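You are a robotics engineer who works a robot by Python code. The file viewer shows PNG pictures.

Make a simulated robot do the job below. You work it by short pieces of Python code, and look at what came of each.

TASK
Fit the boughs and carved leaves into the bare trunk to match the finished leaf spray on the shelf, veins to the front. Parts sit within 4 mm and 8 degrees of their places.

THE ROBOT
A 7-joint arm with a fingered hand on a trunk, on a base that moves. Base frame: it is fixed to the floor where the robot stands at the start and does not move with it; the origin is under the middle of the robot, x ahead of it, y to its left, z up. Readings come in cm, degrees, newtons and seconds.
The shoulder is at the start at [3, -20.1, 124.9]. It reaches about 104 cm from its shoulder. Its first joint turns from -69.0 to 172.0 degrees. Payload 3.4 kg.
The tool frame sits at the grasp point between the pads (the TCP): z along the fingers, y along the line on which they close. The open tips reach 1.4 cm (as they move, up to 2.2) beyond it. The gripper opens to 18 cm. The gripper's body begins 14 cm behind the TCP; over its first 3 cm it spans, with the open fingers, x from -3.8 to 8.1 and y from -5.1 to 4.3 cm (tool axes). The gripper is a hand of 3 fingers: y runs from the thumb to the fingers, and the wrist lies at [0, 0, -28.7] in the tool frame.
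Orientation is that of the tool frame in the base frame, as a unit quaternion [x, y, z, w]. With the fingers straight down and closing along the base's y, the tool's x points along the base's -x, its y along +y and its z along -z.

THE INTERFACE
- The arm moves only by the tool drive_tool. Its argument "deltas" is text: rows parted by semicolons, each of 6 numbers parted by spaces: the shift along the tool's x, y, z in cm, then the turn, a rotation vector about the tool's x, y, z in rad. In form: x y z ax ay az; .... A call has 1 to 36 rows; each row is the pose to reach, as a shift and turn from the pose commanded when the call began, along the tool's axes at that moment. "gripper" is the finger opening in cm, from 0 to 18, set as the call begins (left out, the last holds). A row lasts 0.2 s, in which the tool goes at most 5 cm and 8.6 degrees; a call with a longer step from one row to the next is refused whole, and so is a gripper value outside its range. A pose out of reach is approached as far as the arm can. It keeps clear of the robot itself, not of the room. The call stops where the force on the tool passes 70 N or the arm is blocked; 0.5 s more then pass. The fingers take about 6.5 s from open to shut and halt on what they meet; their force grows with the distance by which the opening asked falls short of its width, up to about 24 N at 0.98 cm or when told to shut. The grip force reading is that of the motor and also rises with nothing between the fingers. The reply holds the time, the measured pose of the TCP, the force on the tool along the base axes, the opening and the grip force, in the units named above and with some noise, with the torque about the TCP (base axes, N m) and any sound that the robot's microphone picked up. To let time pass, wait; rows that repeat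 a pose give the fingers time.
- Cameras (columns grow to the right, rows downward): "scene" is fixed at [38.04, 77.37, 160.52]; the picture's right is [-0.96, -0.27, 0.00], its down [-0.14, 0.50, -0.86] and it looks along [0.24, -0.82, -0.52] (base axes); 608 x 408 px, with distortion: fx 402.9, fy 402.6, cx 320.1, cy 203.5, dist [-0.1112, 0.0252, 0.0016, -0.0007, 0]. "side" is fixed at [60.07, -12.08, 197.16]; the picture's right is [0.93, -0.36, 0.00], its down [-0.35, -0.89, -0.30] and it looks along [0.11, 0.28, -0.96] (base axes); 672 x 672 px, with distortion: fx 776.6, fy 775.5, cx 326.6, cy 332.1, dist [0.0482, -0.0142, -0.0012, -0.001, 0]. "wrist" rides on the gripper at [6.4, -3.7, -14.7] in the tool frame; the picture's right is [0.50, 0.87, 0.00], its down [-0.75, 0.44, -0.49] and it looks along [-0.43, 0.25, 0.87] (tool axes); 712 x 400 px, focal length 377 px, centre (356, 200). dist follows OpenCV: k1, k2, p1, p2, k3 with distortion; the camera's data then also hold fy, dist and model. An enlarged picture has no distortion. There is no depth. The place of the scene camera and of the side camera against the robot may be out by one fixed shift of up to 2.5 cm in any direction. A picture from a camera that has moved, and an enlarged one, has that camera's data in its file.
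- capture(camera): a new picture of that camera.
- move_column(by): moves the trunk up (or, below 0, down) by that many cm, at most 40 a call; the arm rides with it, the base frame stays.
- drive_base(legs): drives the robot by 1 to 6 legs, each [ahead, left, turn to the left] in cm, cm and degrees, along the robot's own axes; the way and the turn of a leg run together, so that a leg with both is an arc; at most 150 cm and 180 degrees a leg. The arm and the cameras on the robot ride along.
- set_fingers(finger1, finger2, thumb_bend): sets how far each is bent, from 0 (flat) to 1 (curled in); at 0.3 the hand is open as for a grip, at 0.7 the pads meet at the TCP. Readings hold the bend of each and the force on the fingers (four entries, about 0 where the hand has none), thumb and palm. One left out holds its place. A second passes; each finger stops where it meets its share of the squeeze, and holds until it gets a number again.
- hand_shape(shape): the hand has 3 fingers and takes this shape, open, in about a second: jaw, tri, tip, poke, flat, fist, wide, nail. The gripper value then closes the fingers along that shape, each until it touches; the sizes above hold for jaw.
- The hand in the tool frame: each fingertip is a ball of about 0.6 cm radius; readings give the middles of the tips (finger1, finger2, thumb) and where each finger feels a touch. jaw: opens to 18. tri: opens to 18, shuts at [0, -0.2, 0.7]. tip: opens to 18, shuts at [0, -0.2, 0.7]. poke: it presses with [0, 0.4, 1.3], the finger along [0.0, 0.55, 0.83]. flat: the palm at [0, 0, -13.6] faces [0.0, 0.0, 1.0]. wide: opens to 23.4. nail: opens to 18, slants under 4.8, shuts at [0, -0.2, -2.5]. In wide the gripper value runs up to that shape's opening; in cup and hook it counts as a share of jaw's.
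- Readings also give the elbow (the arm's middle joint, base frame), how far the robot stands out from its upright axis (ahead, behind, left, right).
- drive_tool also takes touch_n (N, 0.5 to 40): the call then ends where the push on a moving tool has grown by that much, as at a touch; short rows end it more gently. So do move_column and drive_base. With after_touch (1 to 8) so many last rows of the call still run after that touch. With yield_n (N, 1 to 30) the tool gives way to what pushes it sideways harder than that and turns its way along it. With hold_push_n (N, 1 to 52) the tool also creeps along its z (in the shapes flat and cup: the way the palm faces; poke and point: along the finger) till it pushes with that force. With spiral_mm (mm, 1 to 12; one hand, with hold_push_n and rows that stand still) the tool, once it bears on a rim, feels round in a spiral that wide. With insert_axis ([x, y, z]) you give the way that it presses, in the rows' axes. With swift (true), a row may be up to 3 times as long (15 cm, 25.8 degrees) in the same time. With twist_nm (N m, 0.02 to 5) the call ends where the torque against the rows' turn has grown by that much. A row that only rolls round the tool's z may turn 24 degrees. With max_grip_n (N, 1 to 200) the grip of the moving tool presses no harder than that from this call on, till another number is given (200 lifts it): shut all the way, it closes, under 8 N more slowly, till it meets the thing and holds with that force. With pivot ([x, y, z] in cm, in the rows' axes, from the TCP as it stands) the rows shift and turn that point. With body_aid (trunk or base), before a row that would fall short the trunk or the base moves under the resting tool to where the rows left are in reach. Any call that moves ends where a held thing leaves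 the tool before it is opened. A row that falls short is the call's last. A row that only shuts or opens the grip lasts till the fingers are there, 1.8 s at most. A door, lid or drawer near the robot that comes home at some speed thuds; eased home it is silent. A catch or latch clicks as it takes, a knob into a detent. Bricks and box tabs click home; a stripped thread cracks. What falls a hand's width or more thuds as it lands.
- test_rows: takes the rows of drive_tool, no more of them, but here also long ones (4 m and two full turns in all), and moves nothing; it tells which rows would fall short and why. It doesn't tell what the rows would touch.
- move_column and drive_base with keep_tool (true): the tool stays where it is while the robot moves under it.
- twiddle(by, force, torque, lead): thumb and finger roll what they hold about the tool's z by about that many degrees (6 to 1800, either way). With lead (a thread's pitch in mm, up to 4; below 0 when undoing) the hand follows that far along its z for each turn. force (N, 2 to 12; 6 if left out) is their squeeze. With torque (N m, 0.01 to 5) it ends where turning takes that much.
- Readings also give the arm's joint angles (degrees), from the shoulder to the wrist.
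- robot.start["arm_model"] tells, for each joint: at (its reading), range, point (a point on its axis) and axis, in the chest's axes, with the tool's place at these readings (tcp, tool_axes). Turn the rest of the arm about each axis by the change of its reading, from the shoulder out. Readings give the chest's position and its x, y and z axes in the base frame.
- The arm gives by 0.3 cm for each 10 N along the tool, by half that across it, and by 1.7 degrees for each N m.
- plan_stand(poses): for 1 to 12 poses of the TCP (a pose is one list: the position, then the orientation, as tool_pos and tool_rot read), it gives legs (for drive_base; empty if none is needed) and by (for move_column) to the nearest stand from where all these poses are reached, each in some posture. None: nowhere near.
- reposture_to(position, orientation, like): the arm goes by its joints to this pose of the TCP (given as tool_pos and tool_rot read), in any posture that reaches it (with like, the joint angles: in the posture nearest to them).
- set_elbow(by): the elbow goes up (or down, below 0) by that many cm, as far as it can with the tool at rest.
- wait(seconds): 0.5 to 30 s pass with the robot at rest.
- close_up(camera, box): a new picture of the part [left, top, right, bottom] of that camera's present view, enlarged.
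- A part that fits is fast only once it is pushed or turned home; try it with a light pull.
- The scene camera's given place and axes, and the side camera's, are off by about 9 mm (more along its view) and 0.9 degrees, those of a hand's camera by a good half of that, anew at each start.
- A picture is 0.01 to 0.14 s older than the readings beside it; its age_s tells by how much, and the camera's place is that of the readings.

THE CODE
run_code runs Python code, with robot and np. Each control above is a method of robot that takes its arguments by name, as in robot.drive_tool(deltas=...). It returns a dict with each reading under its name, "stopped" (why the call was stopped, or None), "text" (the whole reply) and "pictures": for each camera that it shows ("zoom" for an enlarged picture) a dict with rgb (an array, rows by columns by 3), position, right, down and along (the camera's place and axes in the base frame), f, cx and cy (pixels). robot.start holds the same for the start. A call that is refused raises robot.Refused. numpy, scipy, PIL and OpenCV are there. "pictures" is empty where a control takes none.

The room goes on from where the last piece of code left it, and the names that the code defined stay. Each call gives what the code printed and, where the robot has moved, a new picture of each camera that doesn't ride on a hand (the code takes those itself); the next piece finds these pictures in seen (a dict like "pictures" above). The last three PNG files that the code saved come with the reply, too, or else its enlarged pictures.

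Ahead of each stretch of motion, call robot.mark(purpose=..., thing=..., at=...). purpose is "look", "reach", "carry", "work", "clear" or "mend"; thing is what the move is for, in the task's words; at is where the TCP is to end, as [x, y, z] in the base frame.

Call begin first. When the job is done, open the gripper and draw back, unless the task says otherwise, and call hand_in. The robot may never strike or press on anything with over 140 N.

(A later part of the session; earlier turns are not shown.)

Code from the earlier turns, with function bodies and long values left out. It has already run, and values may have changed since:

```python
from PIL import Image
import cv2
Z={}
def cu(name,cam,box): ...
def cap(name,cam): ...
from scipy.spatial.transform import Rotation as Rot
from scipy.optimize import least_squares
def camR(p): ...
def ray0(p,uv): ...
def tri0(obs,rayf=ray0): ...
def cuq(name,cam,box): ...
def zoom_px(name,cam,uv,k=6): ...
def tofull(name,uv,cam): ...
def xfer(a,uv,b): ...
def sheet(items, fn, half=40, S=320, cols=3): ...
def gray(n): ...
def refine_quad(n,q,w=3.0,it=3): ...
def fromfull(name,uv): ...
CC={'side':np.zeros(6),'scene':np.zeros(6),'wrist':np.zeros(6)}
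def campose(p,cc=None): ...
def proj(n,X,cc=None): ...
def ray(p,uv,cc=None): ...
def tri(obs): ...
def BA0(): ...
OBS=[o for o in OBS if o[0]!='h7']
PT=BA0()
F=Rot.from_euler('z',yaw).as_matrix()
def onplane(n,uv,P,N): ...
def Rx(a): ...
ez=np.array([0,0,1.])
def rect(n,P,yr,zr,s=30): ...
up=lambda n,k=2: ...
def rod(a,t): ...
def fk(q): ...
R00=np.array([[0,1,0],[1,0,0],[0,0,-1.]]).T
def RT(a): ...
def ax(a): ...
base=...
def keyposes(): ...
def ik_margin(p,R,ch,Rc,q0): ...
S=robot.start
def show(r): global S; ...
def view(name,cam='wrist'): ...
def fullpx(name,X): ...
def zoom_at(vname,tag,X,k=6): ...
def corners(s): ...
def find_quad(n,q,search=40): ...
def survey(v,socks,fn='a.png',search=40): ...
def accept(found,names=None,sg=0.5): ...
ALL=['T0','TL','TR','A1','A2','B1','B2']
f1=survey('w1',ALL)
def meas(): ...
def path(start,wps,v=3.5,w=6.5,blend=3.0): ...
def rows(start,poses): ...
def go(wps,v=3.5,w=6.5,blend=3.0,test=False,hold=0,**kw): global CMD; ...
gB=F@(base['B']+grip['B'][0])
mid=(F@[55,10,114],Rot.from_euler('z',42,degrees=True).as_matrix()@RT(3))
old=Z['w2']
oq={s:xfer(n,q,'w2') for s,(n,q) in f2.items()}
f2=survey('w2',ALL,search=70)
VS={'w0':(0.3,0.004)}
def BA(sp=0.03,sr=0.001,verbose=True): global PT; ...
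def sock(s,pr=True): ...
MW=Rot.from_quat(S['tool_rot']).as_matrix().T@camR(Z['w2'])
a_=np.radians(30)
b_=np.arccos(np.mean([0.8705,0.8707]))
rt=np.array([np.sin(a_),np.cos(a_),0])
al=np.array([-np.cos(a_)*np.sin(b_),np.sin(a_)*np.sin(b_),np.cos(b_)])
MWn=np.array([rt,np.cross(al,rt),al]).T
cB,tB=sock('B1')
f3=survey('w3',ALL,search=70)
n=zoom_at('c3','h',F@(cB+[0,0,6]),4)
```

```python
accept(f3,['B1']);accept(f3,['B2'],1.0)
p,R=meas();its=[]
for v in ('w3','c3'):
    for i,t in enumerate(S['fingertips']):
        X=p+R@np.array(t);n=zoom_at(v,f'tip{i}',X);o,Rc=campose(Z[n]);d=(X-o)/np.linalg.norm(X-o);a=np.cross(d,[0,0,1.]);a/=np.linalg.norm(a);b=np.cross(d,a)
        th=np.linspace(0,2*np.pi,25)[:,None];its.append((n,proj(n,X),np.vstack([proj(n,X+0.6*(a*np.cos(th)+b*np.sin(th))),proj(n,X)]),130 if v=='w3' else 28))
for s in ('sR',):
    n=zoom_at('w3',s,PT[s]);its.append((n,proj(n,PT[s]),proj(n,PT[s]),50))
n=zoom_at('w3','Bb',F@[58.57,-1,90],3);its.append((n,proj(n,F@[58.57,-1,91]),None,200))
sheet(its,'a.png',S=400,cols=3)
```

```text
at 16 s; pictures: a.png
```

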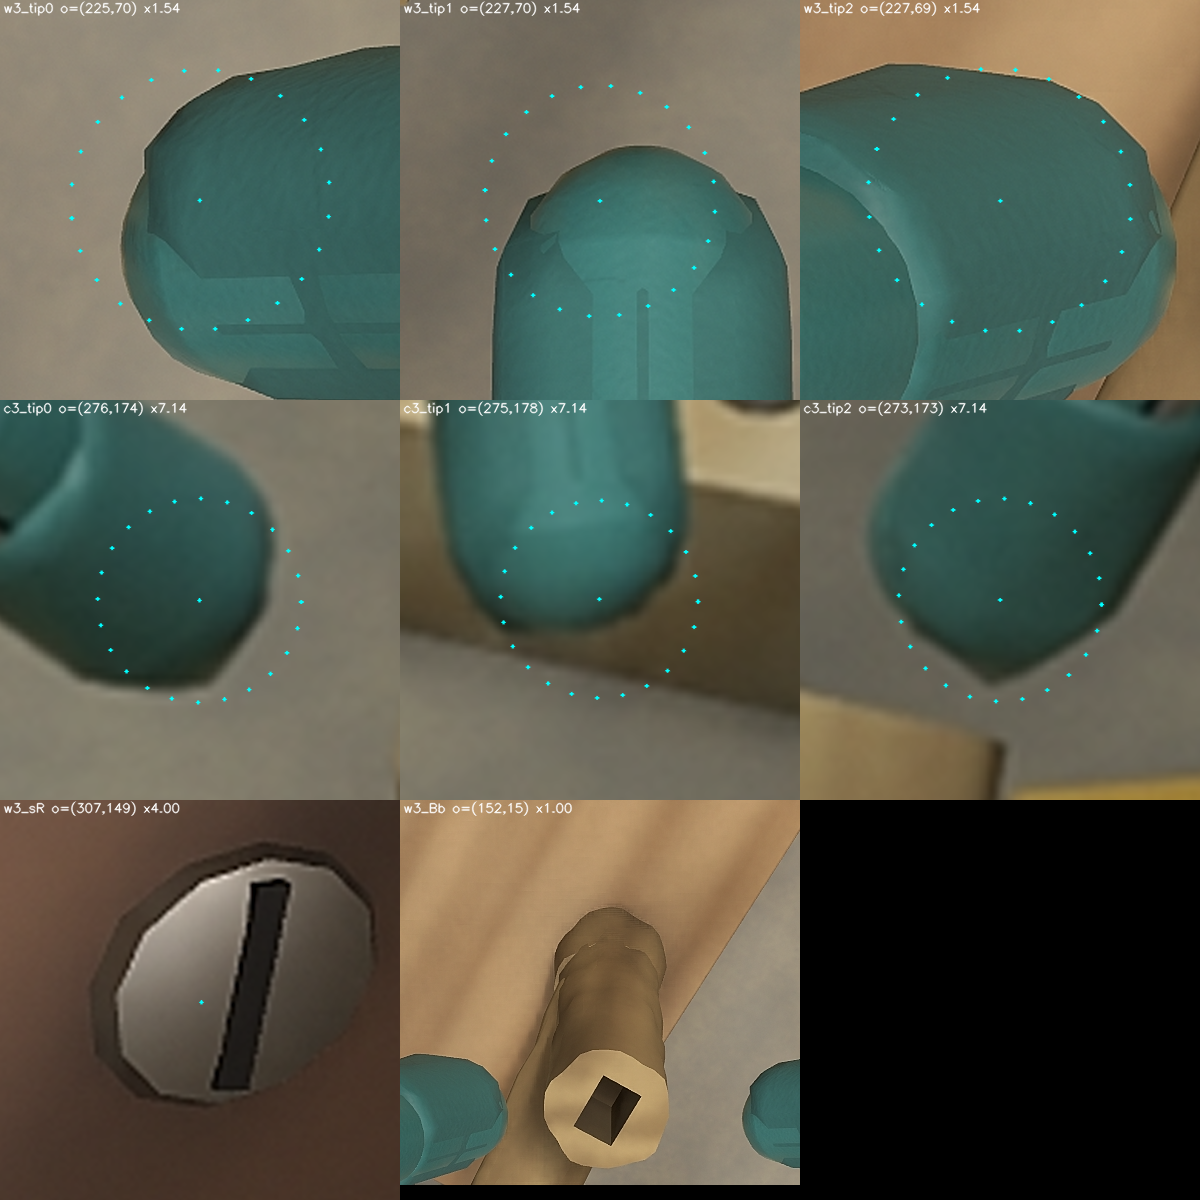

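```python
OBS.append(('sR','w3_sR',np.array([307+251/4,149+186/4]),1.0))
p,R=meas();print(R.T@(Z['w3']['position']-p),np.degrees(Rot.from_matrix(MWn.T@R.T@camR(Z['w3'])).as_rotvec()))
R_=Rot.from_quat(robot.start['tool_rot']).as_matrix();print(R_.T@(Z['w0']['position']-robot.start['tool_pos']))
MR=Rot.from_matrix([R.T@camR(Z['w3']),R_.T@camR(Z['w0']),MW]).mean().as_matrix();MT=(R.T@(Z['w3']['position']-p)+R_.T@(Z['w0']['position']-robot.start['tool_pos']))/2
def toolpose(v,cc=None):
    cc=CC if cc is None else cc
    q=Z[v];o=np.array(q['position'],float);Rc=camR(q)
    if v in cc: o=o+cc[v][:3];Rc=Rot.from_rotvec(cc[v][3:]).as_matrix()@Rc
    Rt=Rc@MR.T;return o-Rt@MT,Rt
tp=np.array(S['fingertips'])
TOBS=[('w3',tp[0],'w3_tip0',(388.8,232.5),5),('w3',tp[1],'w3_tip1',(383.7,241),5),('w3',tp[2],'w3_tip2',(385.6,231.5),5),
('w3',tp[0],'c3_tip0',(299.9,194.7),2),('w3',tp[1],'c3_tip1',(298.5,197),2),('w3',tp[2],'c3_tip2',(296.9,192.6),2)]
def BA(sp=0.03,sr=0.001,verbose=True):
    global PT
    vw=lambda n:Z[n].get('view',Z[n]['cam'])
    names=sorted({o[0] for o in OBS});names=[s for s in names if len({vw(o[1]) for o in OBS if o[0]==s})>1]
    X0=np.array([tri([(o[1],o[2]) for o in OBS if o[0]==s])[0] for s in names]);idx={s:i for i,s in enumerate(names)}
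    ob=[o for o in OBS if o[0] in idx];ims=sorted({o[1] for o in ob});views=sorted({Z[n]['view'] for n in ims if 'view' in Z[n]}|{t[0] for t in TOBS});keys=['side','scene','wrist']+views;nk=6*len(keys)
    G={n:(np.array([idx[o[0]] for o in ob if o[1]==n]),np.array([o[2] for o in ob if o[1]==n]),np.array([o[3] for o in ob if o[1]==n])) for n in ims}
    def un(x): return {k:x[6*i:6*i+6] for i,k in enumerate(keys)},x[nk:nk+3],x[nk+3:].reshape(-1,3)
    def res(x):
        cc,sh,X=un(x);r=[]
        for n,(I,UV,Sg) in G.items(): r.append(((proj(n,X[I],cc)-UV)/Sg[:,None]).ravel())
        for v,t,n,uv,sg in TOBS:
            p,R=toolpose(v,cc);r.append((proj(n,p+R@t,cc)-uv)/sg)
        for c,n in (('side','sd_trunk'),('scene','sc_A')):
            r.append((cc[c][:3]-Z[n]['R0'].T@sh)/[.5,.5,.8]);r.append(cc[c][3:]/0.01)
        r.append(cc['wrist'][:3]/[.28,.28,.45]);r.append(cc['wrist'][3:]/0.0055);r.append(sh/1.3)
        for v in views:
            a,b=VS.get(v,(sp,sr));r.append(cc[v][:3]/[a,a,min(a,sp*1.5) if v=='w0' else a]);r.append(cc[v][3:]/([sr,sr,b] if v=='w0' else b))
        r.append([(X[idx['sA'],2]-X[idx['sB'],2])/.02,(X[idx['sL'],2]-X[idx['sR'],2])/.02,(X[idx['rc1'],2]-X[idx['rc2'],2])/.03])
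        return np.concatenate(r)
    s=least_squares(res,np.r_[np.concatenate([CC.get(k,np.zeros(6)) for k in keys]),np.zeros(3),X0.ravel()],loss='soft_l1',f_scale=2.5,x_scale='jac',max_nfev=25)
    cc,sh,X=un(s.x);CC.update(cc);PT.update(dict(zip(names,X)));sd=np.sqrt(np.diag(np.linalg.inv(s.jac.T@s.jac)))
    print('cost',round(s.cost,1),len(s.fun),'sd wrist',sd[12:15],np.degrees(sd[15:18]),'sd TL',sd[nk+3+3*idx['TL_0']:][:3])
    if verbose:
        for c in cc: print(c,cc[c][:3],np.degrees(cc[c][3:]))
        print([(n,float(np.abs(proj(n,X[I])-UV).max().round(1))) for n,(I,UV,Sg) in G.items() if np.abs(proj(n,X[I])-UV).max()>1.2])
        print([(n,(proj(n,toolpose(v)[0]+toolpose(v)[1]@t)-uv).round(1).tolist()) for v,t,n,uv,sg in TOBS])
BA()
for s in ALL: sock(s)
for s in ['sA','sB','rc1','rc2','sL','sR','h1','h3']: print(s,F.T@PT[s])
cB,tB=sock('B1');
def circ(c,t,r,n=24):
    th=np.linspace(0,2*np.pi,n+1)[:-1,None];return (np.asarray(c)+r*(np.cos(th)*[1,0,0]+np.sin(th)*(Rx(t)@[0,1,0])))@F.T
zr=(PT['rc1'][2]+PT['rc2'][2])/2
bB=np.array([cB[0],cB[1]-1.0,zr])
sheet([(n,proj(n,F@(cB-[0,1,5])),np.vstack([proj(n,circ(cB,tB,1.05)),proj(n,circ(bB,0,1.2)),proj(n,circ(*sock('B2',0),1.05))]),h) for n,h in (('w3_Bb',200),('sc_B',130),('sd_bB',200))],'a.png',S=500)
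```

```text
[  6.392  -3.53  -14.76 ] [0.022 0.075 0.096]
[  6.393  -3.723 -14.71 ]
cost 22.1 372 sd wrist [0.027 0.026 0.068] [0.06  0.085 0.117] sd TL [0.068 0.062 0.088]
side [ 0.095 -0.863  2.79 ] [0.665 0.237 0.032]
scene [-1.193  1.361  0.928] [-0.252 -0.011 -0.018]
wrist [-0.117  0.06   0.759] [0.464 0.442 0.3  ]
w0 [ 0.131 -0.031 -0.03 ] [-0.009 -0.002  0.042]
w1 [-0.023  0.008  0.001] [0.045 0.017 0.009]
w2 [ 0.018  0.035 -0.001] [ 0.061 -0.01  -0.024]
w3 [ 0.003 -0.048  0.015] [-0.038  0.027  0.028]
[('h3c', 2.1)]
[('w3_tip0', [2.8, -1.9]), ('w3_tip1', [-0.9, -3.1]), ('w3_tip2', [-8.0, -1.5]), ('c3_tip0', [0.5, -1.5]), ('c3_tip1', [1.0, -0.1]), ('c3_tip2', [1.1, -0.6])]
T0 [ 71.491  12.626 107.442] ex [ 0.726 -0.     0.003] ey [-0.001  1.028  0.056] 1.029 tilt -3.1
TL [71.495 17.392 94.994] ex [ 0.999 -0.001  0.01 ] ey [-0.005  0.937 -1.037] 1.398 tilt 47.9
TR [71.489  8.775 99.792] ex [ 1.002 -0.004  0.002] ey [0.003 0.973 1.01 ] 1.402 tilt -46.1
A1 [58.538 30.663 95.04 ] ex [0.726 0.    0.   ] ey [-0.002  0.947 -0.375] 1.019 tilt 21.6
A2 [58.532 25.879 94.891] ex [ 0.727 -0.002  0.002] ey [0.    0.922 0.459] 1.03 tilt -26.5
B1 [58.509  0.053 98.204] ex [ 0.73  -0.002 -0.002] ey [ 0.001  1.024 -0.12 ] 1.031 tilt 6.7
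B2 [58.507 -4.507 96.197] ex [0.73  0.002 0.004] ey [0.002 0.809 0.629] 1.025 tilt -37.9
sA [55.548 33.915 88.393]
sB [55.51  -7.002 88.394]
rc1 [60.709 35.888 88.252]
rc2 [48.887 35.898 88.25 ]
sL [71.501 18.127 87.983]
sR [71.491  7.748 87.982]
h1 [ 78.405  32.786 116.571]
h3 [ 78.315  -6.931 116.611]
B1 [58.509  0.053 98.204] ex [ 0.73  -0.002 -0.002] ey [ 0.001  1.024 -0.12 ] 1.031 tilt 6.7
at 16 s; pictures: a.png
```

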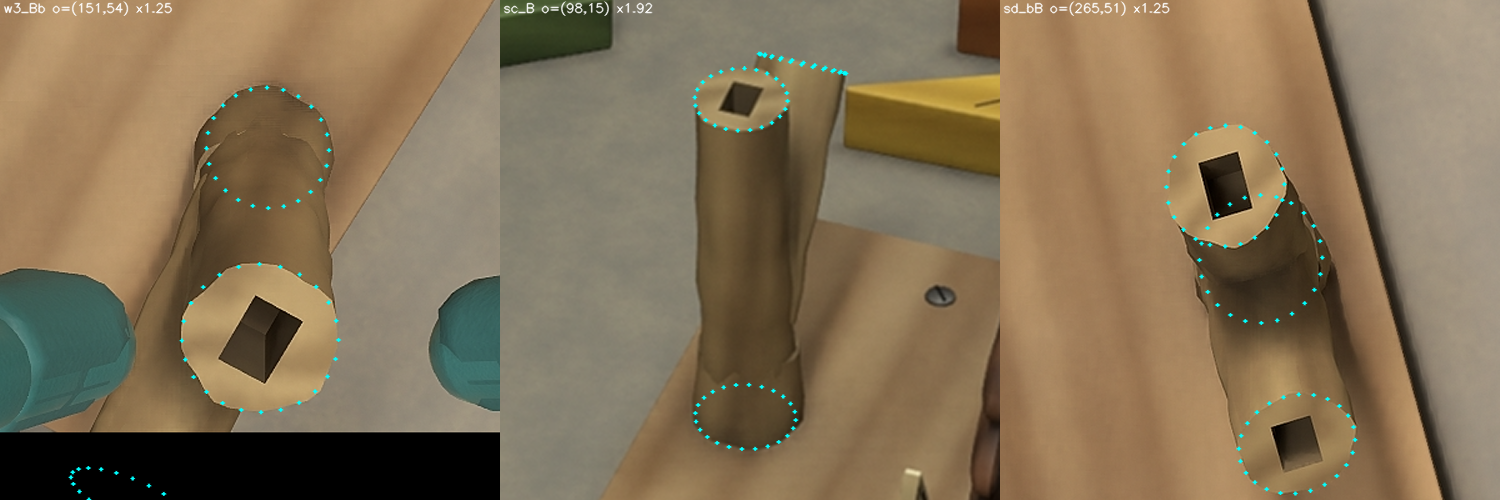

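```python
MR=MWn;MT=np.array([6.4,-3.7,-14.7])
old=Z['w3'];oq={s:xfer(n,q,'w3') for s,(n,q) in f3.items()}
f3b=survey('w3b',['B1','B2'])
print(old['position'],Z['w3b']['position'],old['along'].tolist(),Z['w3b']['along'].tolist())
for n in ['w3','w3_TR','w3_B1','w3_B2','w3_tip0','w3_sR','w2','w2_T0','w1','w1_T0','w1_B1']: print(n,Z[n]['position'],Z[n]['along'].tolist(),Z[n]['age_s'])
for s,(n,q) in f3b.items(): print(s,(xfer(n,q,'w3')-oq[s]).mean(0))
def pf(pose): 
    p,R=pose;return (F.T@p).round(3),np.degrees(Rot.from_matrix(F.T@R@R00.T).as_rotvec()).round(2)
print(pf(toolpose('w3b')),pf(meas()),pf(toolpose('w2',{})),pf(toolpose('w1',{})))
```

```text
B1 shift [ 3.1 -6.6] shape 0.3 score 94
B2 shift [ 2.4 -5.6] shape 0.2 score 37
[ 55.7    3.56 115.75] [ 55.7    3.56 115.75] [0.2043, -0.5453, -0.813] [0.2043, -0.5453, -0.813]
w3 [ 55.7    3.56 115.75] [0.2043, -0.5453, -0.813] 0.031
w3_TR [ 55.7    3.56 115.75] [0.2043, -0.5453, -0.813] 0.031
w3_B1 [ 55.7    3.56 115.75] [0.2043, -0.5453, -0.813] 0.031
w3_B2 [ 55.7    3.56 115.75] [0.2043, -0.5453, -0.813] 0.031
w3_tip0 [ 55.7    3.56 115.75] [0.2043, -0.5453, -0.813] 0.031
w3_sR [ 55.7    3.56 115.75] [0.2043, -0.5453, -0.813] 0.031
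w2 [ 48.45   8.65 128.5 ] [0.4775, -0.2305, -0.8479] 0.026
w2_T0 [ 48.45   8.65 128.5 ] [0.4775, -0.2305, -0.8479] 0.026
w1 [ 42.87  15.49 140.94] [0.4236, 0.25, -0.8707] 0.023
w1_T0 [ 42.87  15.49 140.94] [0.4236, 0.25, -0.8707] 0.023
w1_B1 [ 42.87  15.49 140.94] [0.4236, 0.25, -0.8707] 0.023
B1 [0.007 0.001]
B2 [0. 0.]
(array([ 58.963,   0.525, 101.927]), array([-6.73, -0.4 ,  0.12])) (array([ 58.776,   0.509, 101.87 ]), array([-6.81, -0.31,  0.16])) (array([ 54.981,  10.149, 114.143]), array([-2.8 , -1.04, 41.83])) (array([ 47.283,  23.637, 126.239]), array([ 0.17, -0.03, 95.48]))
at 16 s; pictures: a.png
```

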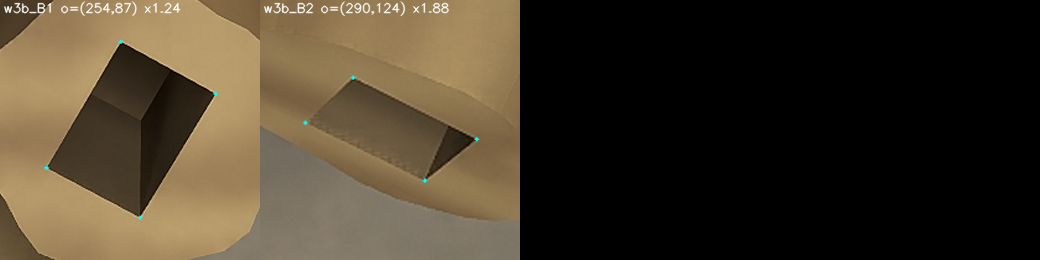

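```python
BA(sp=0.06)
for s in ALL: sock(s)
p,R=toolpose('w3');cB,tB=sock('B1',0);print('B1 in tool',R.T@(F@cB-p),pf((p,R)))
```

```text
cost 16.9 372 sd wrist [0.03  0.027 0.078] [0.06  0.096 0.135] sd TL [0.085 0.073 0.112]
side [ 0.104 -1.032  2.54 ] [ 0.645  0.231 -0.097]
scene [-1.073  1.313  0.653] [-0.24  -0.125 -0.076]
wrist [-0.053  0.121  0.635] [0.455 0.486 0.187]
w0 [ 0.146 -0.022 -0.017] [-0.027 -0.003  0.045]
w1 [-0.02   0.023  0.009] [0.024 0.003 0.012]
w2 [ 0.017  0.028 -0.002] [ 0.048 -0.015 -0.027]
w3 [-0.005 -0.055  0.003] [-0.015  0.02   0.018]
[('h3c', 2.1)]
[('w3_tip0', [2.7, 1.1]), ('w3_tip1', [0.2, -4.0]), ('w3_tip2', [-3.3, 0.2]), ('c3_tip0', [0.1, -1.2]), ('c3_tip1', [0.7, 0.5]), ('c3_tip2', [0.4, -0.0])]
T0 [ 71.546  12.723 107.54 ] ex [0.727 0.001 0.004] ey [-0.004  1.03   0.055] 1.031 tilt -3.1
TL [71.546 17.492 95.06 ] ex [1.001 0.001 0.01 ] ey [-0.006  0.939 -1.04 ] 1.401 tilt 47.9
TR [71.556  8.859 99.874] ex [ 1.005 -0.002  0.003] ey [0.001 0.976 1.011] 1.405 tilt -46.0
A1 [58.532 30.761 95.101] ex [0.727 0.002 0.   ] ey [-0.004  0.949 -0.377] 1.021 tilt 21.7
A2 [58.537 25.967 94.954] ex [ 0.729 -0.     0.002] ey [-0.002  0.925  0.461] 1.033 tilt -26.5
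B1 [58.57   0.089 98.28 ] ex [ 0.732 -0.    -0.002] ey [-0.001  1.026 -0.121] 1.033 tilt 6.7
B2 [58.576 -4.482 96.269] ex [0.732 0.004 0.004] ey [0.    0.811 0.631] 1.027 tilt -37.9
B1 in tool [ 0.054 -0.416  3.668] (array([ 58.961,   0.467, 101.931]), array([-6.75, -0.38,  0.14]))
at 16 s; pictures: none, as the robot has not moved
```

```python
CMD=toolpose('w3');tgt=(F@(cB-1.5*ax(tB)),RT(tB))
robot.mark(purpose='reach',thing='long bough',at=list(tgt[0]))
go([tgt],v=1.5,gripper=3.3)
f4=survey('w4',['B1','B2','TR'],search=50)
print('target',pf(tgt),'cam',pf(toolpose('w4')))
Image.fromarray(Z['w4']['rgb']).save('b.png')
```

```text
t 18.0 stop: None | posF [58.36 -0.15 96.86] rvF [-7.    0.33  0.16] | F_F [ 0.  -0.4 -0.2] T_F [ 0.   -0.02  0.02] | gap 3.29 grip 0.1 [0.1, 0.0, 0.0, 0.0, 0.0, 0.1]
   q [71.7, 74.2, -88.6, 122.1, 72.9, -84.9, 55.0] elbow [28.03, -21.48, 132.94] tips [[2.06, 1.04, 0.74], [-2.07, 1.22, 0.75], [0.06, -2.29, 0.71]]
    ["joints allow a turn about the tool's z of: [120.0, -220.0]"]
B1 shift [-22.1  16.8] shape 0.8 score 91
B2 shift [-18.6  14.4] shape 0.7 score 34
target (array([58.57 , -0.087, 96.79 ]), array([-6.73, -0.  , -0.  ])) cam (array([58.316, -0.228, 97.038]), array([-6.93,  0.32,  0.21]))
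at 18 s; pictures: scene, side, a.png, b.png
```

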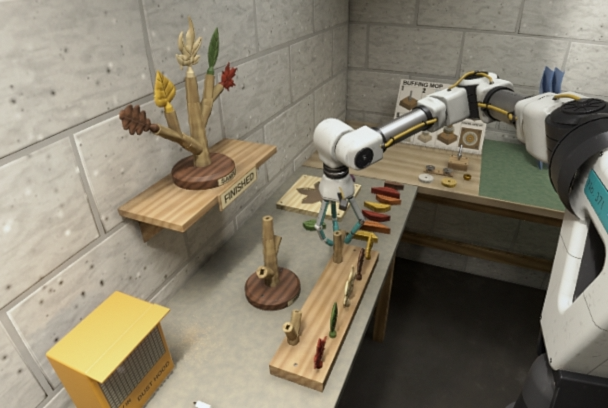

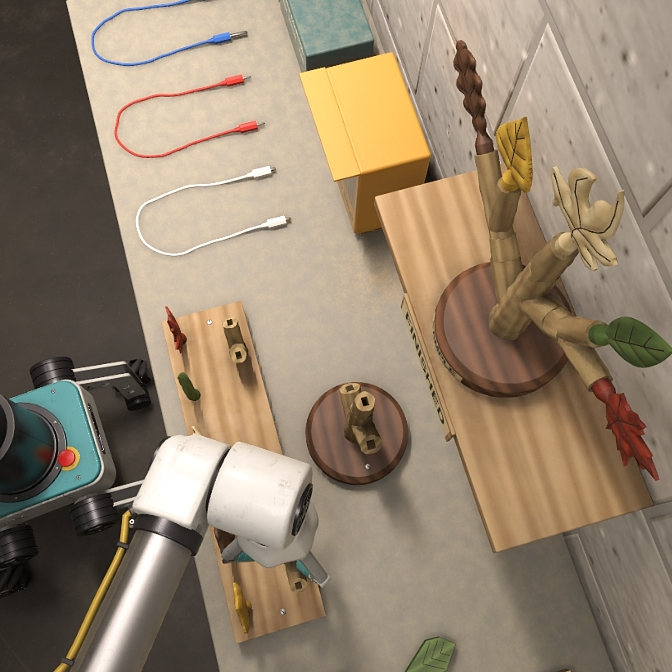

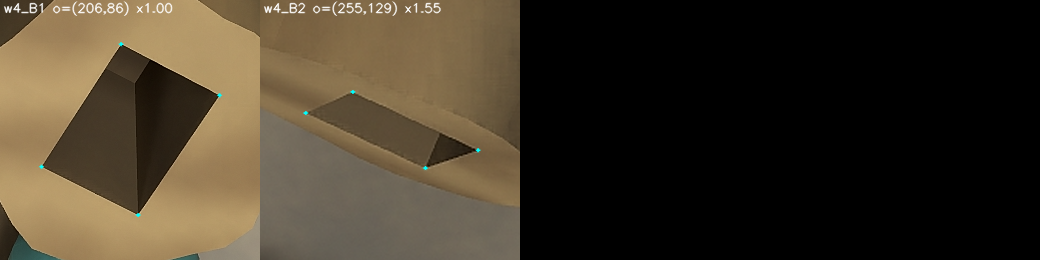

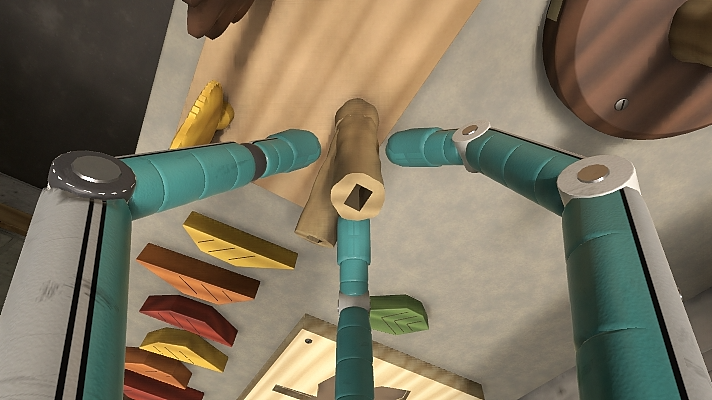

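```python
def find_screw(n,X,shift=(0,0)):
    g=gray(n);c=proj(n,X)+shift;o,_=campose(Z[n]);ppc=Z[n]['f']/np.linalg.norm(X-o)
    k=int(ppc*0.16)|1;bh=cv2.morphologyEx(g.astype(np.float32),cv2.MORPH_CLOSE,cv2.getStructuringElement(cv2.MORPH_ELLIPSE,(k,k)))
    m=((g<0.62*bh)&(g<70)).astype(np.uint8);m=cv2.morphologyEx(m,cv2.MORPH_OPEN,np.ones((2,2),np.uint8))
    N,lab,st,ce=cv2.connectedComponentsWithStats(m);best=None
    for i in range(1,N):
        a=st[i,4]/ppc**2;d=np.linalg.norm(ce[i]-c)/ppc
        if 0.02<a<0.08 and d<0.2 and(best is None or d<best[0]): best=(d,ce[i]-0.5)
    return None if best is None else best[1]
def screws(v,names,shift=(0,0)):
    out={}
    for s in names:
        n=zoom_at(v,s,PT[s])
        if n:
            uv=find_screw(n,PT[s],shift)
            if uv is not None: out[s]=(n,uv);print(s,'shift',(uv-proj(n,PT[s])).round(1))
    return out
def locate(v,found,names=None,sc={}):
    ob=[(n,corners(s),q) for s,(n,q) in found.items() if names is None or s in names]+[(n,PT[s][None],uv[None]) for s,(n,uv) in sc.items()]
    pm,Rm=meas()
    def res(x):
        cc=dict(CC);cc[v]=x;p,R=toolpose(v,cc)
        return np.concatenate([((proj(n,X,cc)-q)/1.5).ravel() for n,X,q in ob]+[x[:3]/0.1,x[3:]/0.001,(p-pm)/0.1,Rot.from_matrix(R@Rm.T).as_rotvec()/0.0015])
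    s=least_squares(res,np.zeros(6));CC[v]=s.x;print('locate',v,'cost',round(s.cost,1),s.x[:3],np.degrees(s.x[3:]),'->',pf(toolpose(v)));return toolpose(v)
s4=screws('w4',['sR'],(-8,8))
cur=locate('w4',f4,sc=s4);print('B1 in tool',cur[1].T@(F@cB-cur[0]))
sheet([(n,uv,uv,60) for n,uv in s4.values()],'a.png',cols=1)
```

```text
locate w4 cost 2.7 [ 0.108  0.097 -0.141] [-0.006 -0.002 -0.009] -> (array([58.414, -0.123, 96.898]), array([-6.94,  0.32,  0.2 ]))
B1 in tool [ 0.043  0.149 -1.398]
Traceback (most recent call last):
  File "code28", line 28, in <module>
    sheet([(n,uv,uv,60) for n,uv in s4.values()],'a.png',cols=1)
    ~~~~~^^^^^^^^^^^^^^^^^^^^^^^^^^^^^^^^^^^^^^^^^^^^^^^^^^^^^^^
  File "code8", line 35, in sheet
    im=np.vstack([np.hstack(tiles[i:i+cols]) for i in range(0,len(tiles),cols)])
ValueError: need at least one array to concatenate
at 18 s; pictures: 119_zoom.png
```

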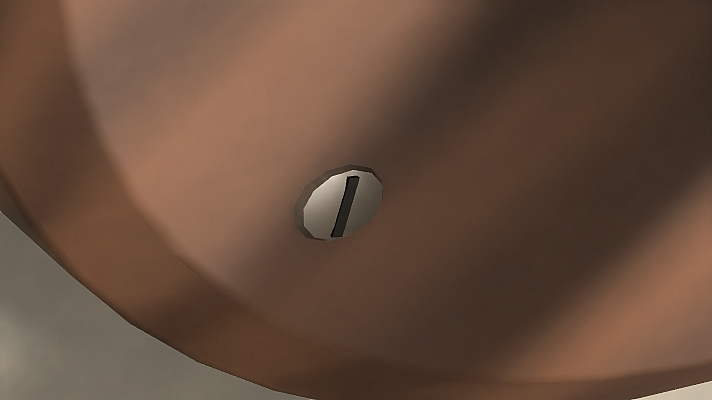

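```python
accept(f4,['B1']);accept(f4,['B2'],1.0);OBS.append(('sR','w4_sR',np.array([345,206.5]),1.2))
BA(sp=0.09,verbose=False)
CMD=toolpose('w4')
def step(d,rv=(0,0,0),n=1,hold=0,**kw):
    # shift d and turn rv (deg), both in the bench's axes
    global CMD
    p,R=CMD;ps=[(p+F@np.array(d,float)*k/n,Rot.from_rotvec(F@np.radians(rv)*k/n).as_matrix()@R) for k in range(1,n+1)];ps+=[ps[-1]]*hold
    return run(ps,**kw)
def run(ps,**kw):
    global CMD
    r=show(robot.drive_tool(deltas=rows(CMD,ps),**kw))
    ex=[l for l in r['text'].split('\n') if l.split(':')[0] not in robot.start and not l.startswith('joints allow')]
    if ex: print('   ',ex)
    CMD=ps[-1] if (r['stopped'] is None and not any(k in kw for k in('hold_push_n','yield_n'))) else meas()
    return r
step([0.12,0.04,0],hold=4,gripper=0)
f5=survey('w5',['B1','B2'],search=50)
Image.fromarray(Z['w5']['rgb']).save('b.png')
```

```text
cost 18.7 396 sd wrist [0.031 0.026 0.083] [0.057 0.1   0.144] sd TL [0.092 0.08  0.116]
t 19.3 stop: None | posF [58.5  -0.18 96.96] rvF [-6.99  0.17  0.16] | F_F [0.2 0.2 0.1] T_F [-0.01 -0.    0.01] | gap 1.74 grip 24.0 [22.5, 22.0, 0.0, 0.0, 22.4, 0.1]
   q [71.7, 74.0, -88.6, 121.8, 72.8, -84.8, 55.0] elbow [28.46, -21.26, 132.83] tips [[1.22, 0.74, 0.68], [-1.31, 0.86, 0.71], [0.02, -1.13, 0.62]]
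    ['mean force: [0.3, 0.06, -0.21]', 'touch: [[0.91, 0.61, 0.72], [-0.99, 0.67, 0.56], [0.07, -0.79, 0.6]]']
B1 shift [29.3 40.9] shape 2.0 score 80
B2 shift [13.4 21.7] shape 2.8 score 22
at 19 s; pictures: scene, side, a.png, b.png
```

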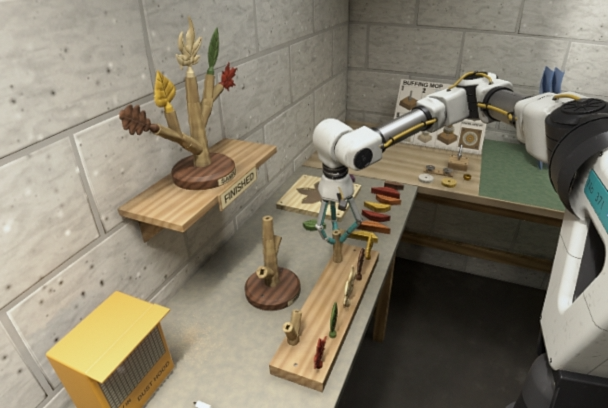

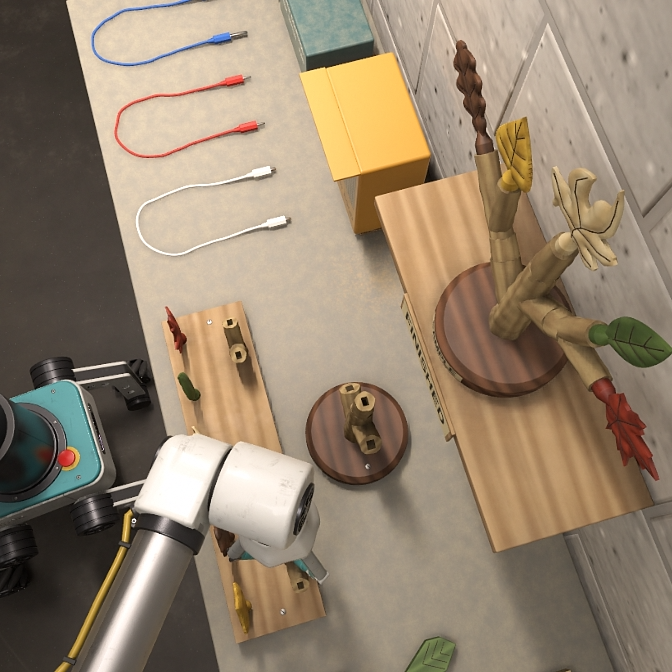

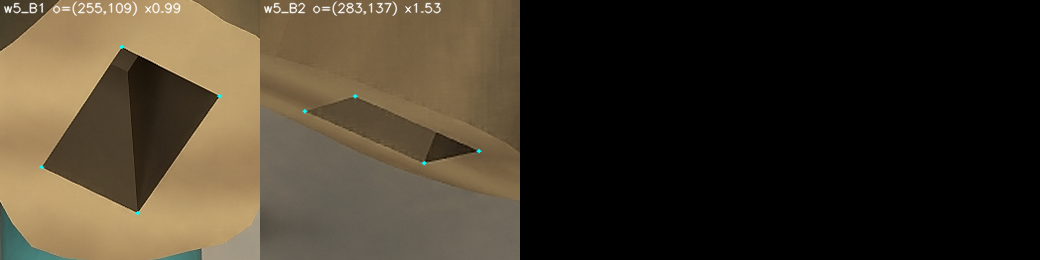

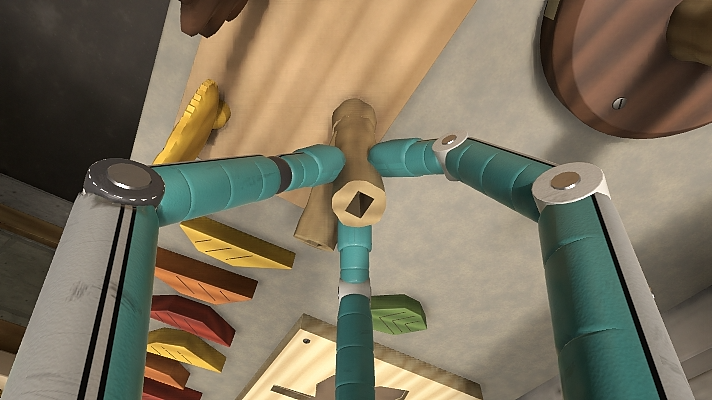

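```python
cT,tT=sock('TL',0);bB=np.array([58.57,-0.95,88.32])
robot.mark(purpose='carry',thing='long bough',at=list(F@(cT+Rx(tT)@(F.T@CMD[0]-bB))))
go([(CMD[0]+[0,0,5.0],CMD[1])],v=0.9)
view('w6');view('c6','scene');view('s6','side');X=F@(bB+[0,0,5+3])
a=zoom_at('c6','B',X);b=zoom_at('s6','B',X);c=zoom_at('w6','B',X,2.2)
Image.fromarray(up(a)).save('a.png');Image.fromarray(Z[b]['rgb']).save('b.png');Image.fromarray(Z[c]['rgb']).save('c.png')
```

```text
t 21.3 stop: None | posF [ 58.51   0.03 101.84] rvF [-6.99  0.17  0.16] | F_F [ 0.1 -0.7 -0.6] T_F [0.01 0.02 0.01] | gap 1.75 grip 24.4 [23.1, 22.9, 0.0, 0.0, 21.9, 0.0]
   q [75.3, 75.1, -84.7, 123.8, 77.6, -90.5, 54.5] elbow [28.06, -21.68, 134.09] tips [[1.05, 0.72, 0.68], [-1.29, 0.78, 0.59], [0.02, -1.13, 0.62]]
    ['touch: [[0.93, 0.6, 0.7], [-1.04, 0.73, 0.63], [0.01, -0.76, 0.61]]', "joints allow a turn about the tool's z of: [120.0, -220.0]"]
at 21 s; pictures: scene, side, a.png, b.png, c.png
```

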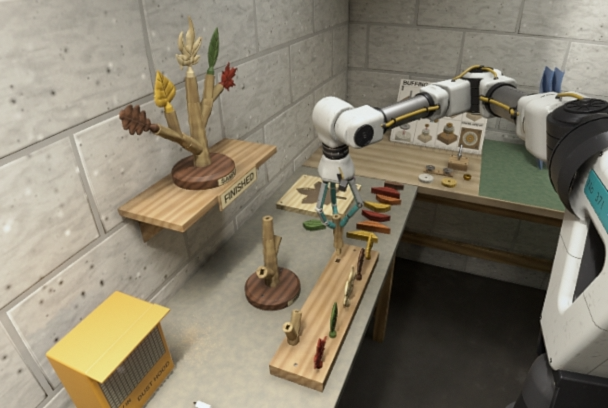

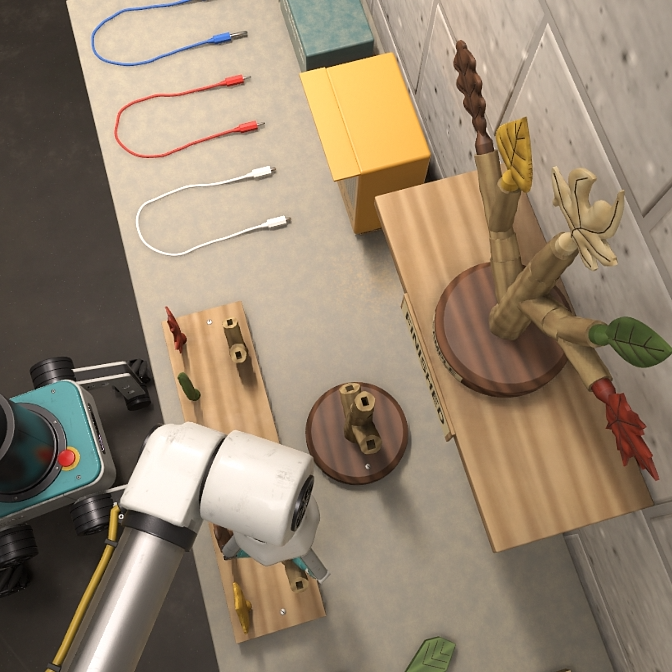

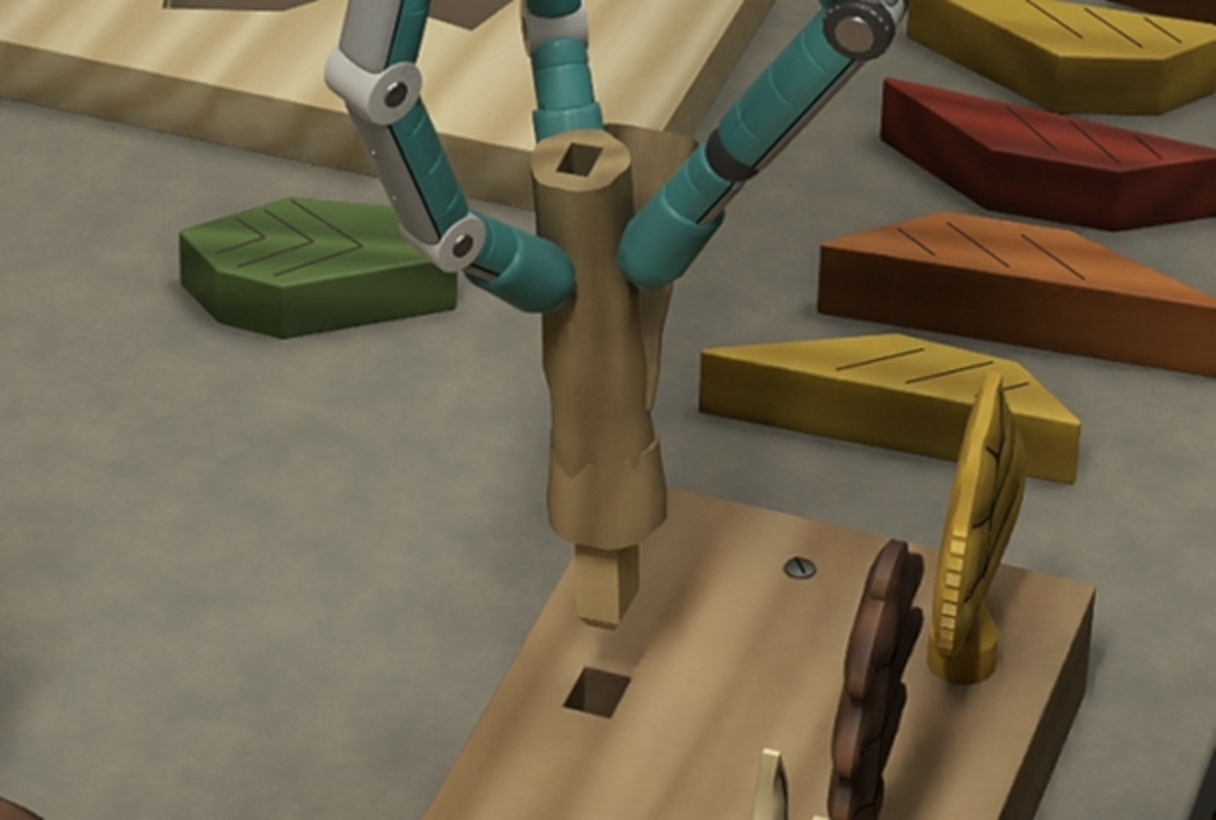

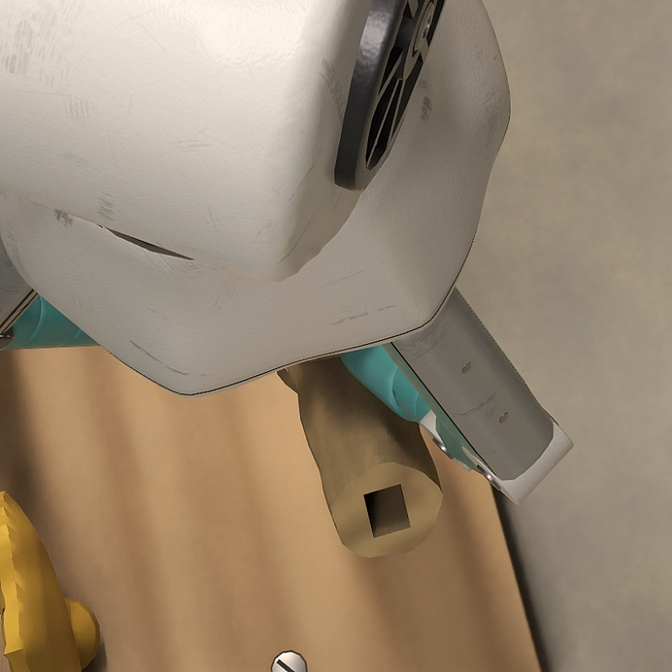

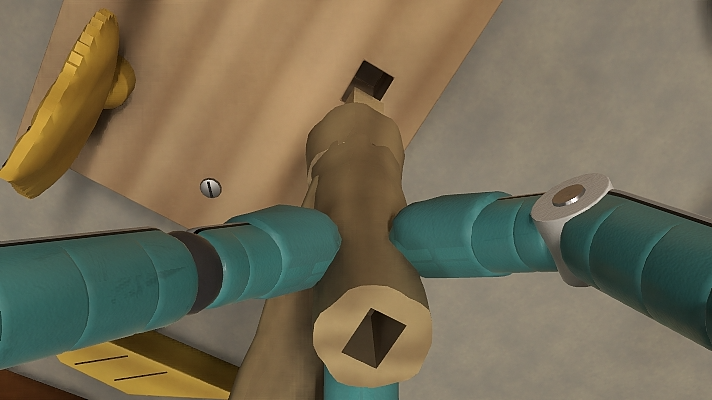

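```python
Xt=F@(bB+[0,0,5-2.0])
zoom_at('w6','ten',Xt);zoom_at('c6','ten',Xt-[0,0,1],12);zoom_at('w6','B1',F@(cB+[0,0,5]));zoom_at('w6','B2',F@(sock('B2',0)[0]+[0,0,5]));zoom_at('w6','sB',PT['sB'])
def rectF(c,t,a,b): return (np.asarray(c)+np.array([[-a,b,0],[a,b,0],[a,-b,0],[-a,-b,0]])/2@Rx(t).T)@F.T
h={};its=[]
for s,n,X in [('RB','w6_ten',rectF(bB,0,1.1,1.5)),('RB','c6_B',rectF(bB,0,1.1,1.5)),('B1','w6_B1',corners('B1')+[0.2,-0.1,5]),('B2','w6_B2',corners('B2')+[0.2,-0.1,5]),('B1','c6_B',corners('B1')+[0.2,-0.1,5]),('B2','s6_B',corners('B2')+[0.2,-0.1,5])]:
    q,d,sc=find_quad(n,proj(n,X),40 if n[0]=='w' else 15);h[s,n]=q;its.append((n,q.mean(0),q,int(np.abs(q-q.mean(0)).max()*1.4)+5))
its.append(('w6_sB',proj('w6_sB',PT['sB']),None,50))
sheet(its,'a.png',S=260,cols=4)
sheet([('w6_ten',proj('w6_ten',Xt)-[0,20],None,100),('c6_ten',proj('c6_ten',Xt),None,75)],'b.png',S=600,cols=2)
```

```text
at 21 s; pictures: a.png, b.png
```

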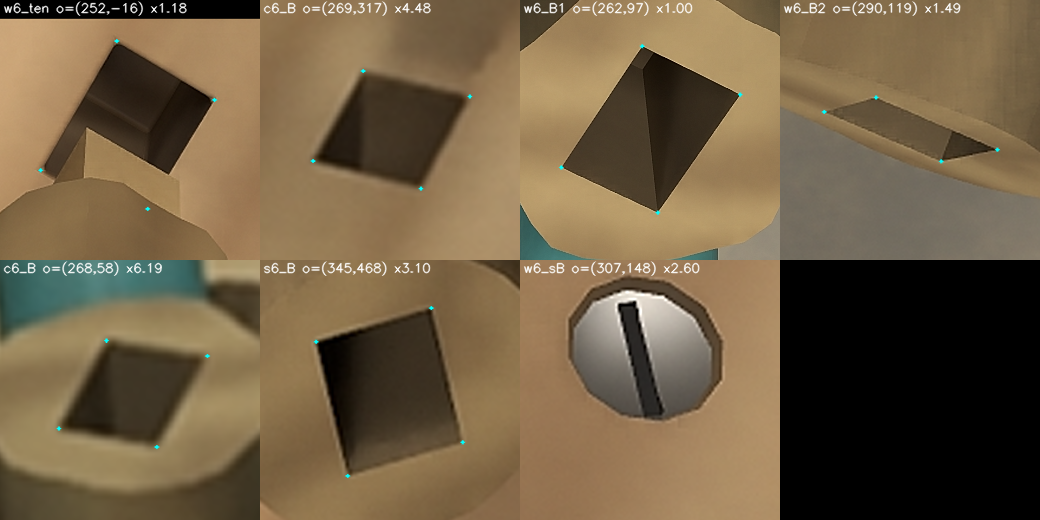

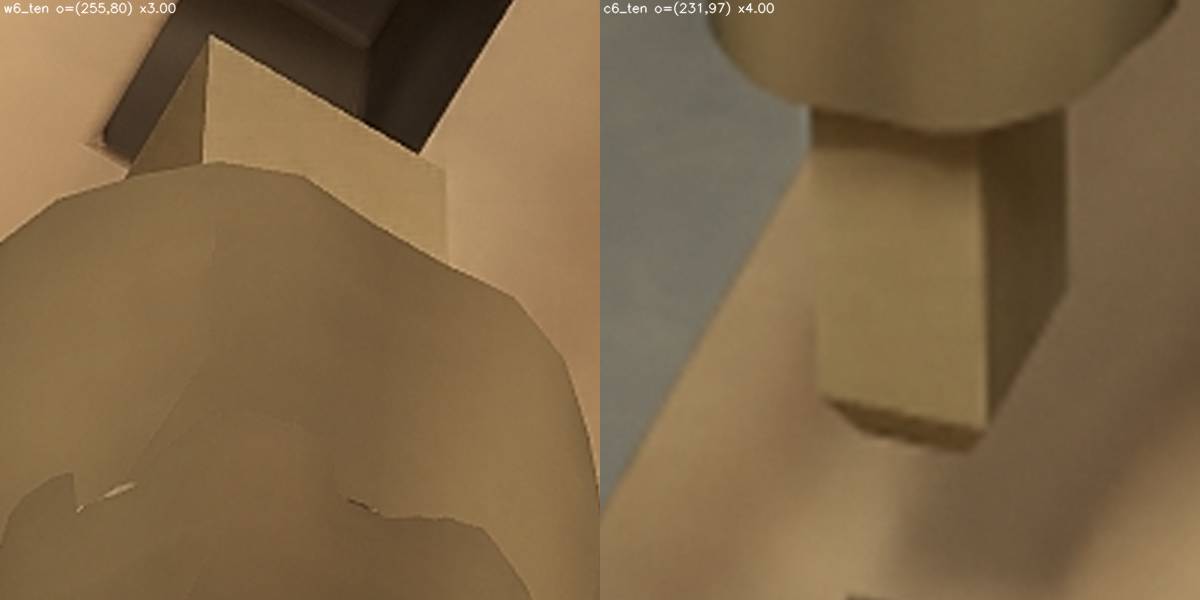

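```python
for n in ('w6_ten','c6_B'):
    for i in ((0,1) if n[0]=='w' else range(4)): OBS.append((f'RB_{i}',n,h['RB',n][i],0.6))
OBS.append(('RB_3','w6_ten',np.array([255+84/3,80+146/3]),1.0))
OBS.append(('sB','w6_sB',np.array([307+121/2.6,148+100/2.6]),1.0))
BA(sp=0.09,verbose=False);print(CC['w6'],pf(toolpose('w6')))
c=np.array([PT[f'RB_{i}'] for i in (0,1,3)])@F;print(c,(c[1]+c[2])/2);sock('B1');sock('B2')
bB=(c[1]+c[2])/2
PM={'B':{s:corners(s)@F-bB for s in ('B1','B2')}}
def fit_part(ob,p0,R0,tp0=None,free=False,prior=None):
    # ob: (kind, image, uv, sigma); kind: array of model points, or ('t',i) tenon corner, ('u',i) tip corner
    sg=np.array([[-1,1],[1,1],[1,-1],[-1,-1]])/2
    def mp(k,tp):
        if isinstance(k,tuple):
            a,b,L,ch,Lc,x0,y0=tp
            return np.array([[x0+sg[k[1],0]*a,y0+sg[k[1],1]*b,-L]]) if k[0]=='t' else np.array([[x0+sg[k[1],0]*(a-2*ch),y0+sg[k[1],1]*(b-2*ch),-L-Lc]])
        return np.atleast_2d(k)
    def res(x):
        R=Rot.from_rotvec(x[3:6]).as_matrix()@R0;p=p0+x[:3];tp=x[6:] if free else tp0
        r=[((proj(n,(mp(k,tp)@R.T+p)@F.T)-np.atleast_2d(uv))/s).ravel() for k,n,uv,s in ob]
        if free: r.append((tp-tp0)/[.1,.1,.5,.1,.1,.01,.02])
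        if prior: r+=[x[:3]/prior[0],x[3:6]/prior[1]]
        return np.concatenate(r)
    s=least_squares(res,np.r_[np.zeros(6),tp0] if free else np.zeros(6));R=Rot.from_rotvec(s.x[3:6]).as_matrix()@R0;p=p0+s.x[:3]
    sd=np.sqrt(np.diag(np.linalg.pinv(s.jac.T@s.jac)))
    print('part',p,np.degrees(Rot.from_matrix(R).as_rotvec()),'cost',round(s.cost,1),'max',np.abs(s.fun).max().round(1),'sd',sd[:3],np.degrees(sd[3:6]),s.x[6:])
    return p,R,(s.x[6:] if free else tp0)
ob=[(PM['B'][s],n,q,1.0 if n[0]=='w' else 0.5) for (s,n),q in h.items() if s!='RB']+[(('t',0),'w6_ten',(324.7,91.3),1),(('t',1),'w6_ten',(403.3,136.7),1),(('t',0),'c6_ten',(328,204.25),1),(('t',1),'c6_ten',(286,196.25),1),(('t',3),'c6_ten',(348.25,169),1),(('u',0),'c6_ten',(323,210.25),1),(('u',1),'c6_ten',(296,205.75),1)]
pB,RB,TB=fit_part(ob,bB+[0,0,5],np.eye(3),np.array([.9,1.3,2.2,.15,.3,0,0]),True)
def inhand(v,p,R):
    pt,Rt=toolpose(v);return Rt.T@(F@p-pt),Rt.T@F@R
HB=inhand('w6',pB,RB);print(HB)
def tool_for(H,pF,RF):
    Rt=F@RF@H[1].T;return F@pF-Rt@H[0],Rt
cT,tT=sock('TL');pre=tool_for(HB,cT+ax(tT)*4.0,Rx(tT));print(pf(pre))
```

```text
cost 20.5 416 sd wrist [0.031 0.026 0.082] [0.057 0.1   0.142] sd TL [0.088 0.078 0.113]
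[ 0.067 -0.063  0.041 -0.    -0.     0.   ] (array([ 58.559,  -0.02 , 101.892]), array([-6.88,  0.16,  0.15]))
[[57.912 -0.155 88.431]
 [59.063 -0.154 88.445]
 [57.884 -1.751 88.414]] [58.474 -0.953 88.429]
B1 [58.488  0.093 98.352] ex [ 0.732 -0.001 -0.002] ey [ 0.     1.024 -0.123] 1.032 tilt 6.8
B2 [58.489 -4.472 96.343] ex [0.731 0.003 0.003] ey [0.001 0.81  0.632] 1.027 tilt -37.9
part [58.393 -0.94  93.547] [ 0.251  2.811 -0.653] cost 4.4 max 1.1 sd [0.01  0.01  0.007] [0.059 0.061 0.058] [1.002 1.411 2.458 0.177 0.339 0.    0.011]
(array([ 0.086, -0.144,  8.395]), array([[-0.008,  0.992, -0.124],
       [ 0.999,  0.014,  0.046],
       [ 0.047, -0.124, -0.991]]))
TL [71.469 17.462 95.13 ] ex [ 1.    -0.     0.009] ey [-0.006  0.938 -1.039] 1.399 tilt 47.9
(array([ 71.216,  27.261, 102.689]), array([-55.04,  -2.28,   1.73]))
at 21 s; pictures: none, as the robot has not moved
```

```python
def seg(a,b,r,n=None):
    a,b=np.array(a,float),np.array(b,float);n=n or int(np.linalg.norm(b-a)/0.4)+2
    return np.c_[np.linspace(a,b,n),np.full(n,r)]
def hand_s(gap):
    L=[]
    for a in np.radians([30,150,-90]):
        u=np.array([np.cos(a),np.sin(a),0]);rt=gap/2+.6
        P=[u*3.3-14.5*ez,u*(5.7+.4*rt)-6.5*ez,u*(rt+2.1)-1.3*ez,u*rt+.7*ez]
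        L+=[seg(P[0],P[1],.95),seg(P[1],P[2],.85),seg(P[2],P[3],.7)]
    return np.vstack(L+[[[0,0,-18,5],[0,0,-23,4],[0,0,-28.7,6],[6.9,-4,-15.7,2]]])
LEAF={'red':(3.6,8.9),'green':(1.9,10.7),'white':(4.6,12.1),'oak':(2.7,10.2),'yellow':(3.4,8.4)}
def part_s(k):
    if k=='B': return np.vstack([seg([0,0,-2.2],[0,0,0],.7),seg([0,0,1],[0,0,2],1.3),seg([0,0,2],[0,.95,9.2],1.1),seg([0,0,3],[0,-3.1,7.3],1.1)])
    if k=='A': return np.vstack([seg([0,0,-2.2],[0,0,0],.7),seg([0,0,1],[0,0,1.5],1.3),seg([0,0,1.5],[0,1.95,6.1],1.1),seg([0,0,1.5],[0,-2.3,6],1.1)])
    w,hh=LEAF[k];L=[seg([0,0,-1.8],[0,0,0],.5),seg([0,0,.7],[0,0,1.2],.85)]
    for z in np.arange(2.2,hh,0.5):
        ww=w*np.sqrt(max(0.02,1-((z-2-(hh-2)*.4)/((hh-2)*.6))**2));L.append(seg([-.1,-ww+.3,z],[-.1,ww-.3,z],.5))
    return np.vstack(L)
def xf(Sx,p,R): return np.c_[Sx[:,:3]@R.T+p,Sx[:,3]]
for k in LEAF: base[k]=np.array([50.95,base[k][1]*0.987+0.53,88.43])
base['A']=np.array([58.47,28.55,88.43])
WHERE={k:(base[k],np.eye(3)) for k in base}
def obstacles(skip=()):
    O={k:xf(part_s(k),*w) for k,w in WHERE.items() if k not in skip}
    c0,_=sock('T0',0);cl,tl=sock('TL',0);cr,tr=sock('TR',0)
    O['trunk']=np.vstack([seg([71.5,13,88],c0-[0,0,6],1.8),seg(c0-[0,0,6],c0-[0,0,1],1.35),seg(cl-ax(tl)*6,cl-ax(tl)*1.1,1.45),seg(cr-ax(tr)*6,cr-ax(tr)*1.1,1.45)])
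    return O
BOX={'shelf':([78.2,-7.2,114.3],[95,33,116.8]),'label':([77.5,4,111.5],[79,22,117]),'mbase':([79.3,6,116],[94,21,120]),'model':([84.5,-7,116],[89,36,153]),'hood':([76.5,42,85],[92,58,105]),'table':([45.5,-60,80],[100,98,88.5])}
def clear(ps,gap,held=None,H=None,skip=()):
    O=obstacles(tuple(skip)+((held,) if held else ()));hs=hand_s(gap);out={}
    for i,(p,R) in enumerate(ps):
        B={'hand':xf(hs,F.T@p,F.T@R)}
        if held: B['part']=xf(xf(part_s(held),*H),F.T@p,F.T@R)
        for a,Sa in B.items():
            for b,Sb in O.items():
                d=(np.linalg.norm(Sa[:,None,:3]-Sb[None,:,:3],axis=2)-Sa[:,None,3]-Sb[None,:,3]).min()
                if d<out.get((a,b),(99,))[0]: out[a,b]=(round(float(d),1),i)
            for b,(lo,hi) in BOX.items():
                d=(np.linalg.norm(Sa[:,:3]-np.clip(Sa[:,:3],lo,hi),axis=1)-Sa[:,3]).min()
                if d<out.get((a,b),(99,))[0]: out[a,b]=(round(float(d),1),i)
    print(len(ps),'rows',{k:v for k,v in out.items() if v[0]<3.5})
CMD=toolpose('w6')
wB=[tool_for(HB,np.array([63.5,11,99]),Rx(25)),tool_for(HB,np.array([68,21.5,99]),Rx(45)),pre]
ps=path(CMD,wB,v=3);clear(ps,1.8,'B',HB);go(wB,v=3,test=True)
```

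```text
14 rows {('part', 'trunk'): (0.8, 13), ('part', 'table'): (2.4, 0)}
14 every row is in reach
fingertips at the last pose, as now bent (base frame): [[74.0, 20.6, 101.4], [74.0, 19.3, 103.4], [72.2, 20.2, 102.3]]
at 21 s; pictures: scene, side
```

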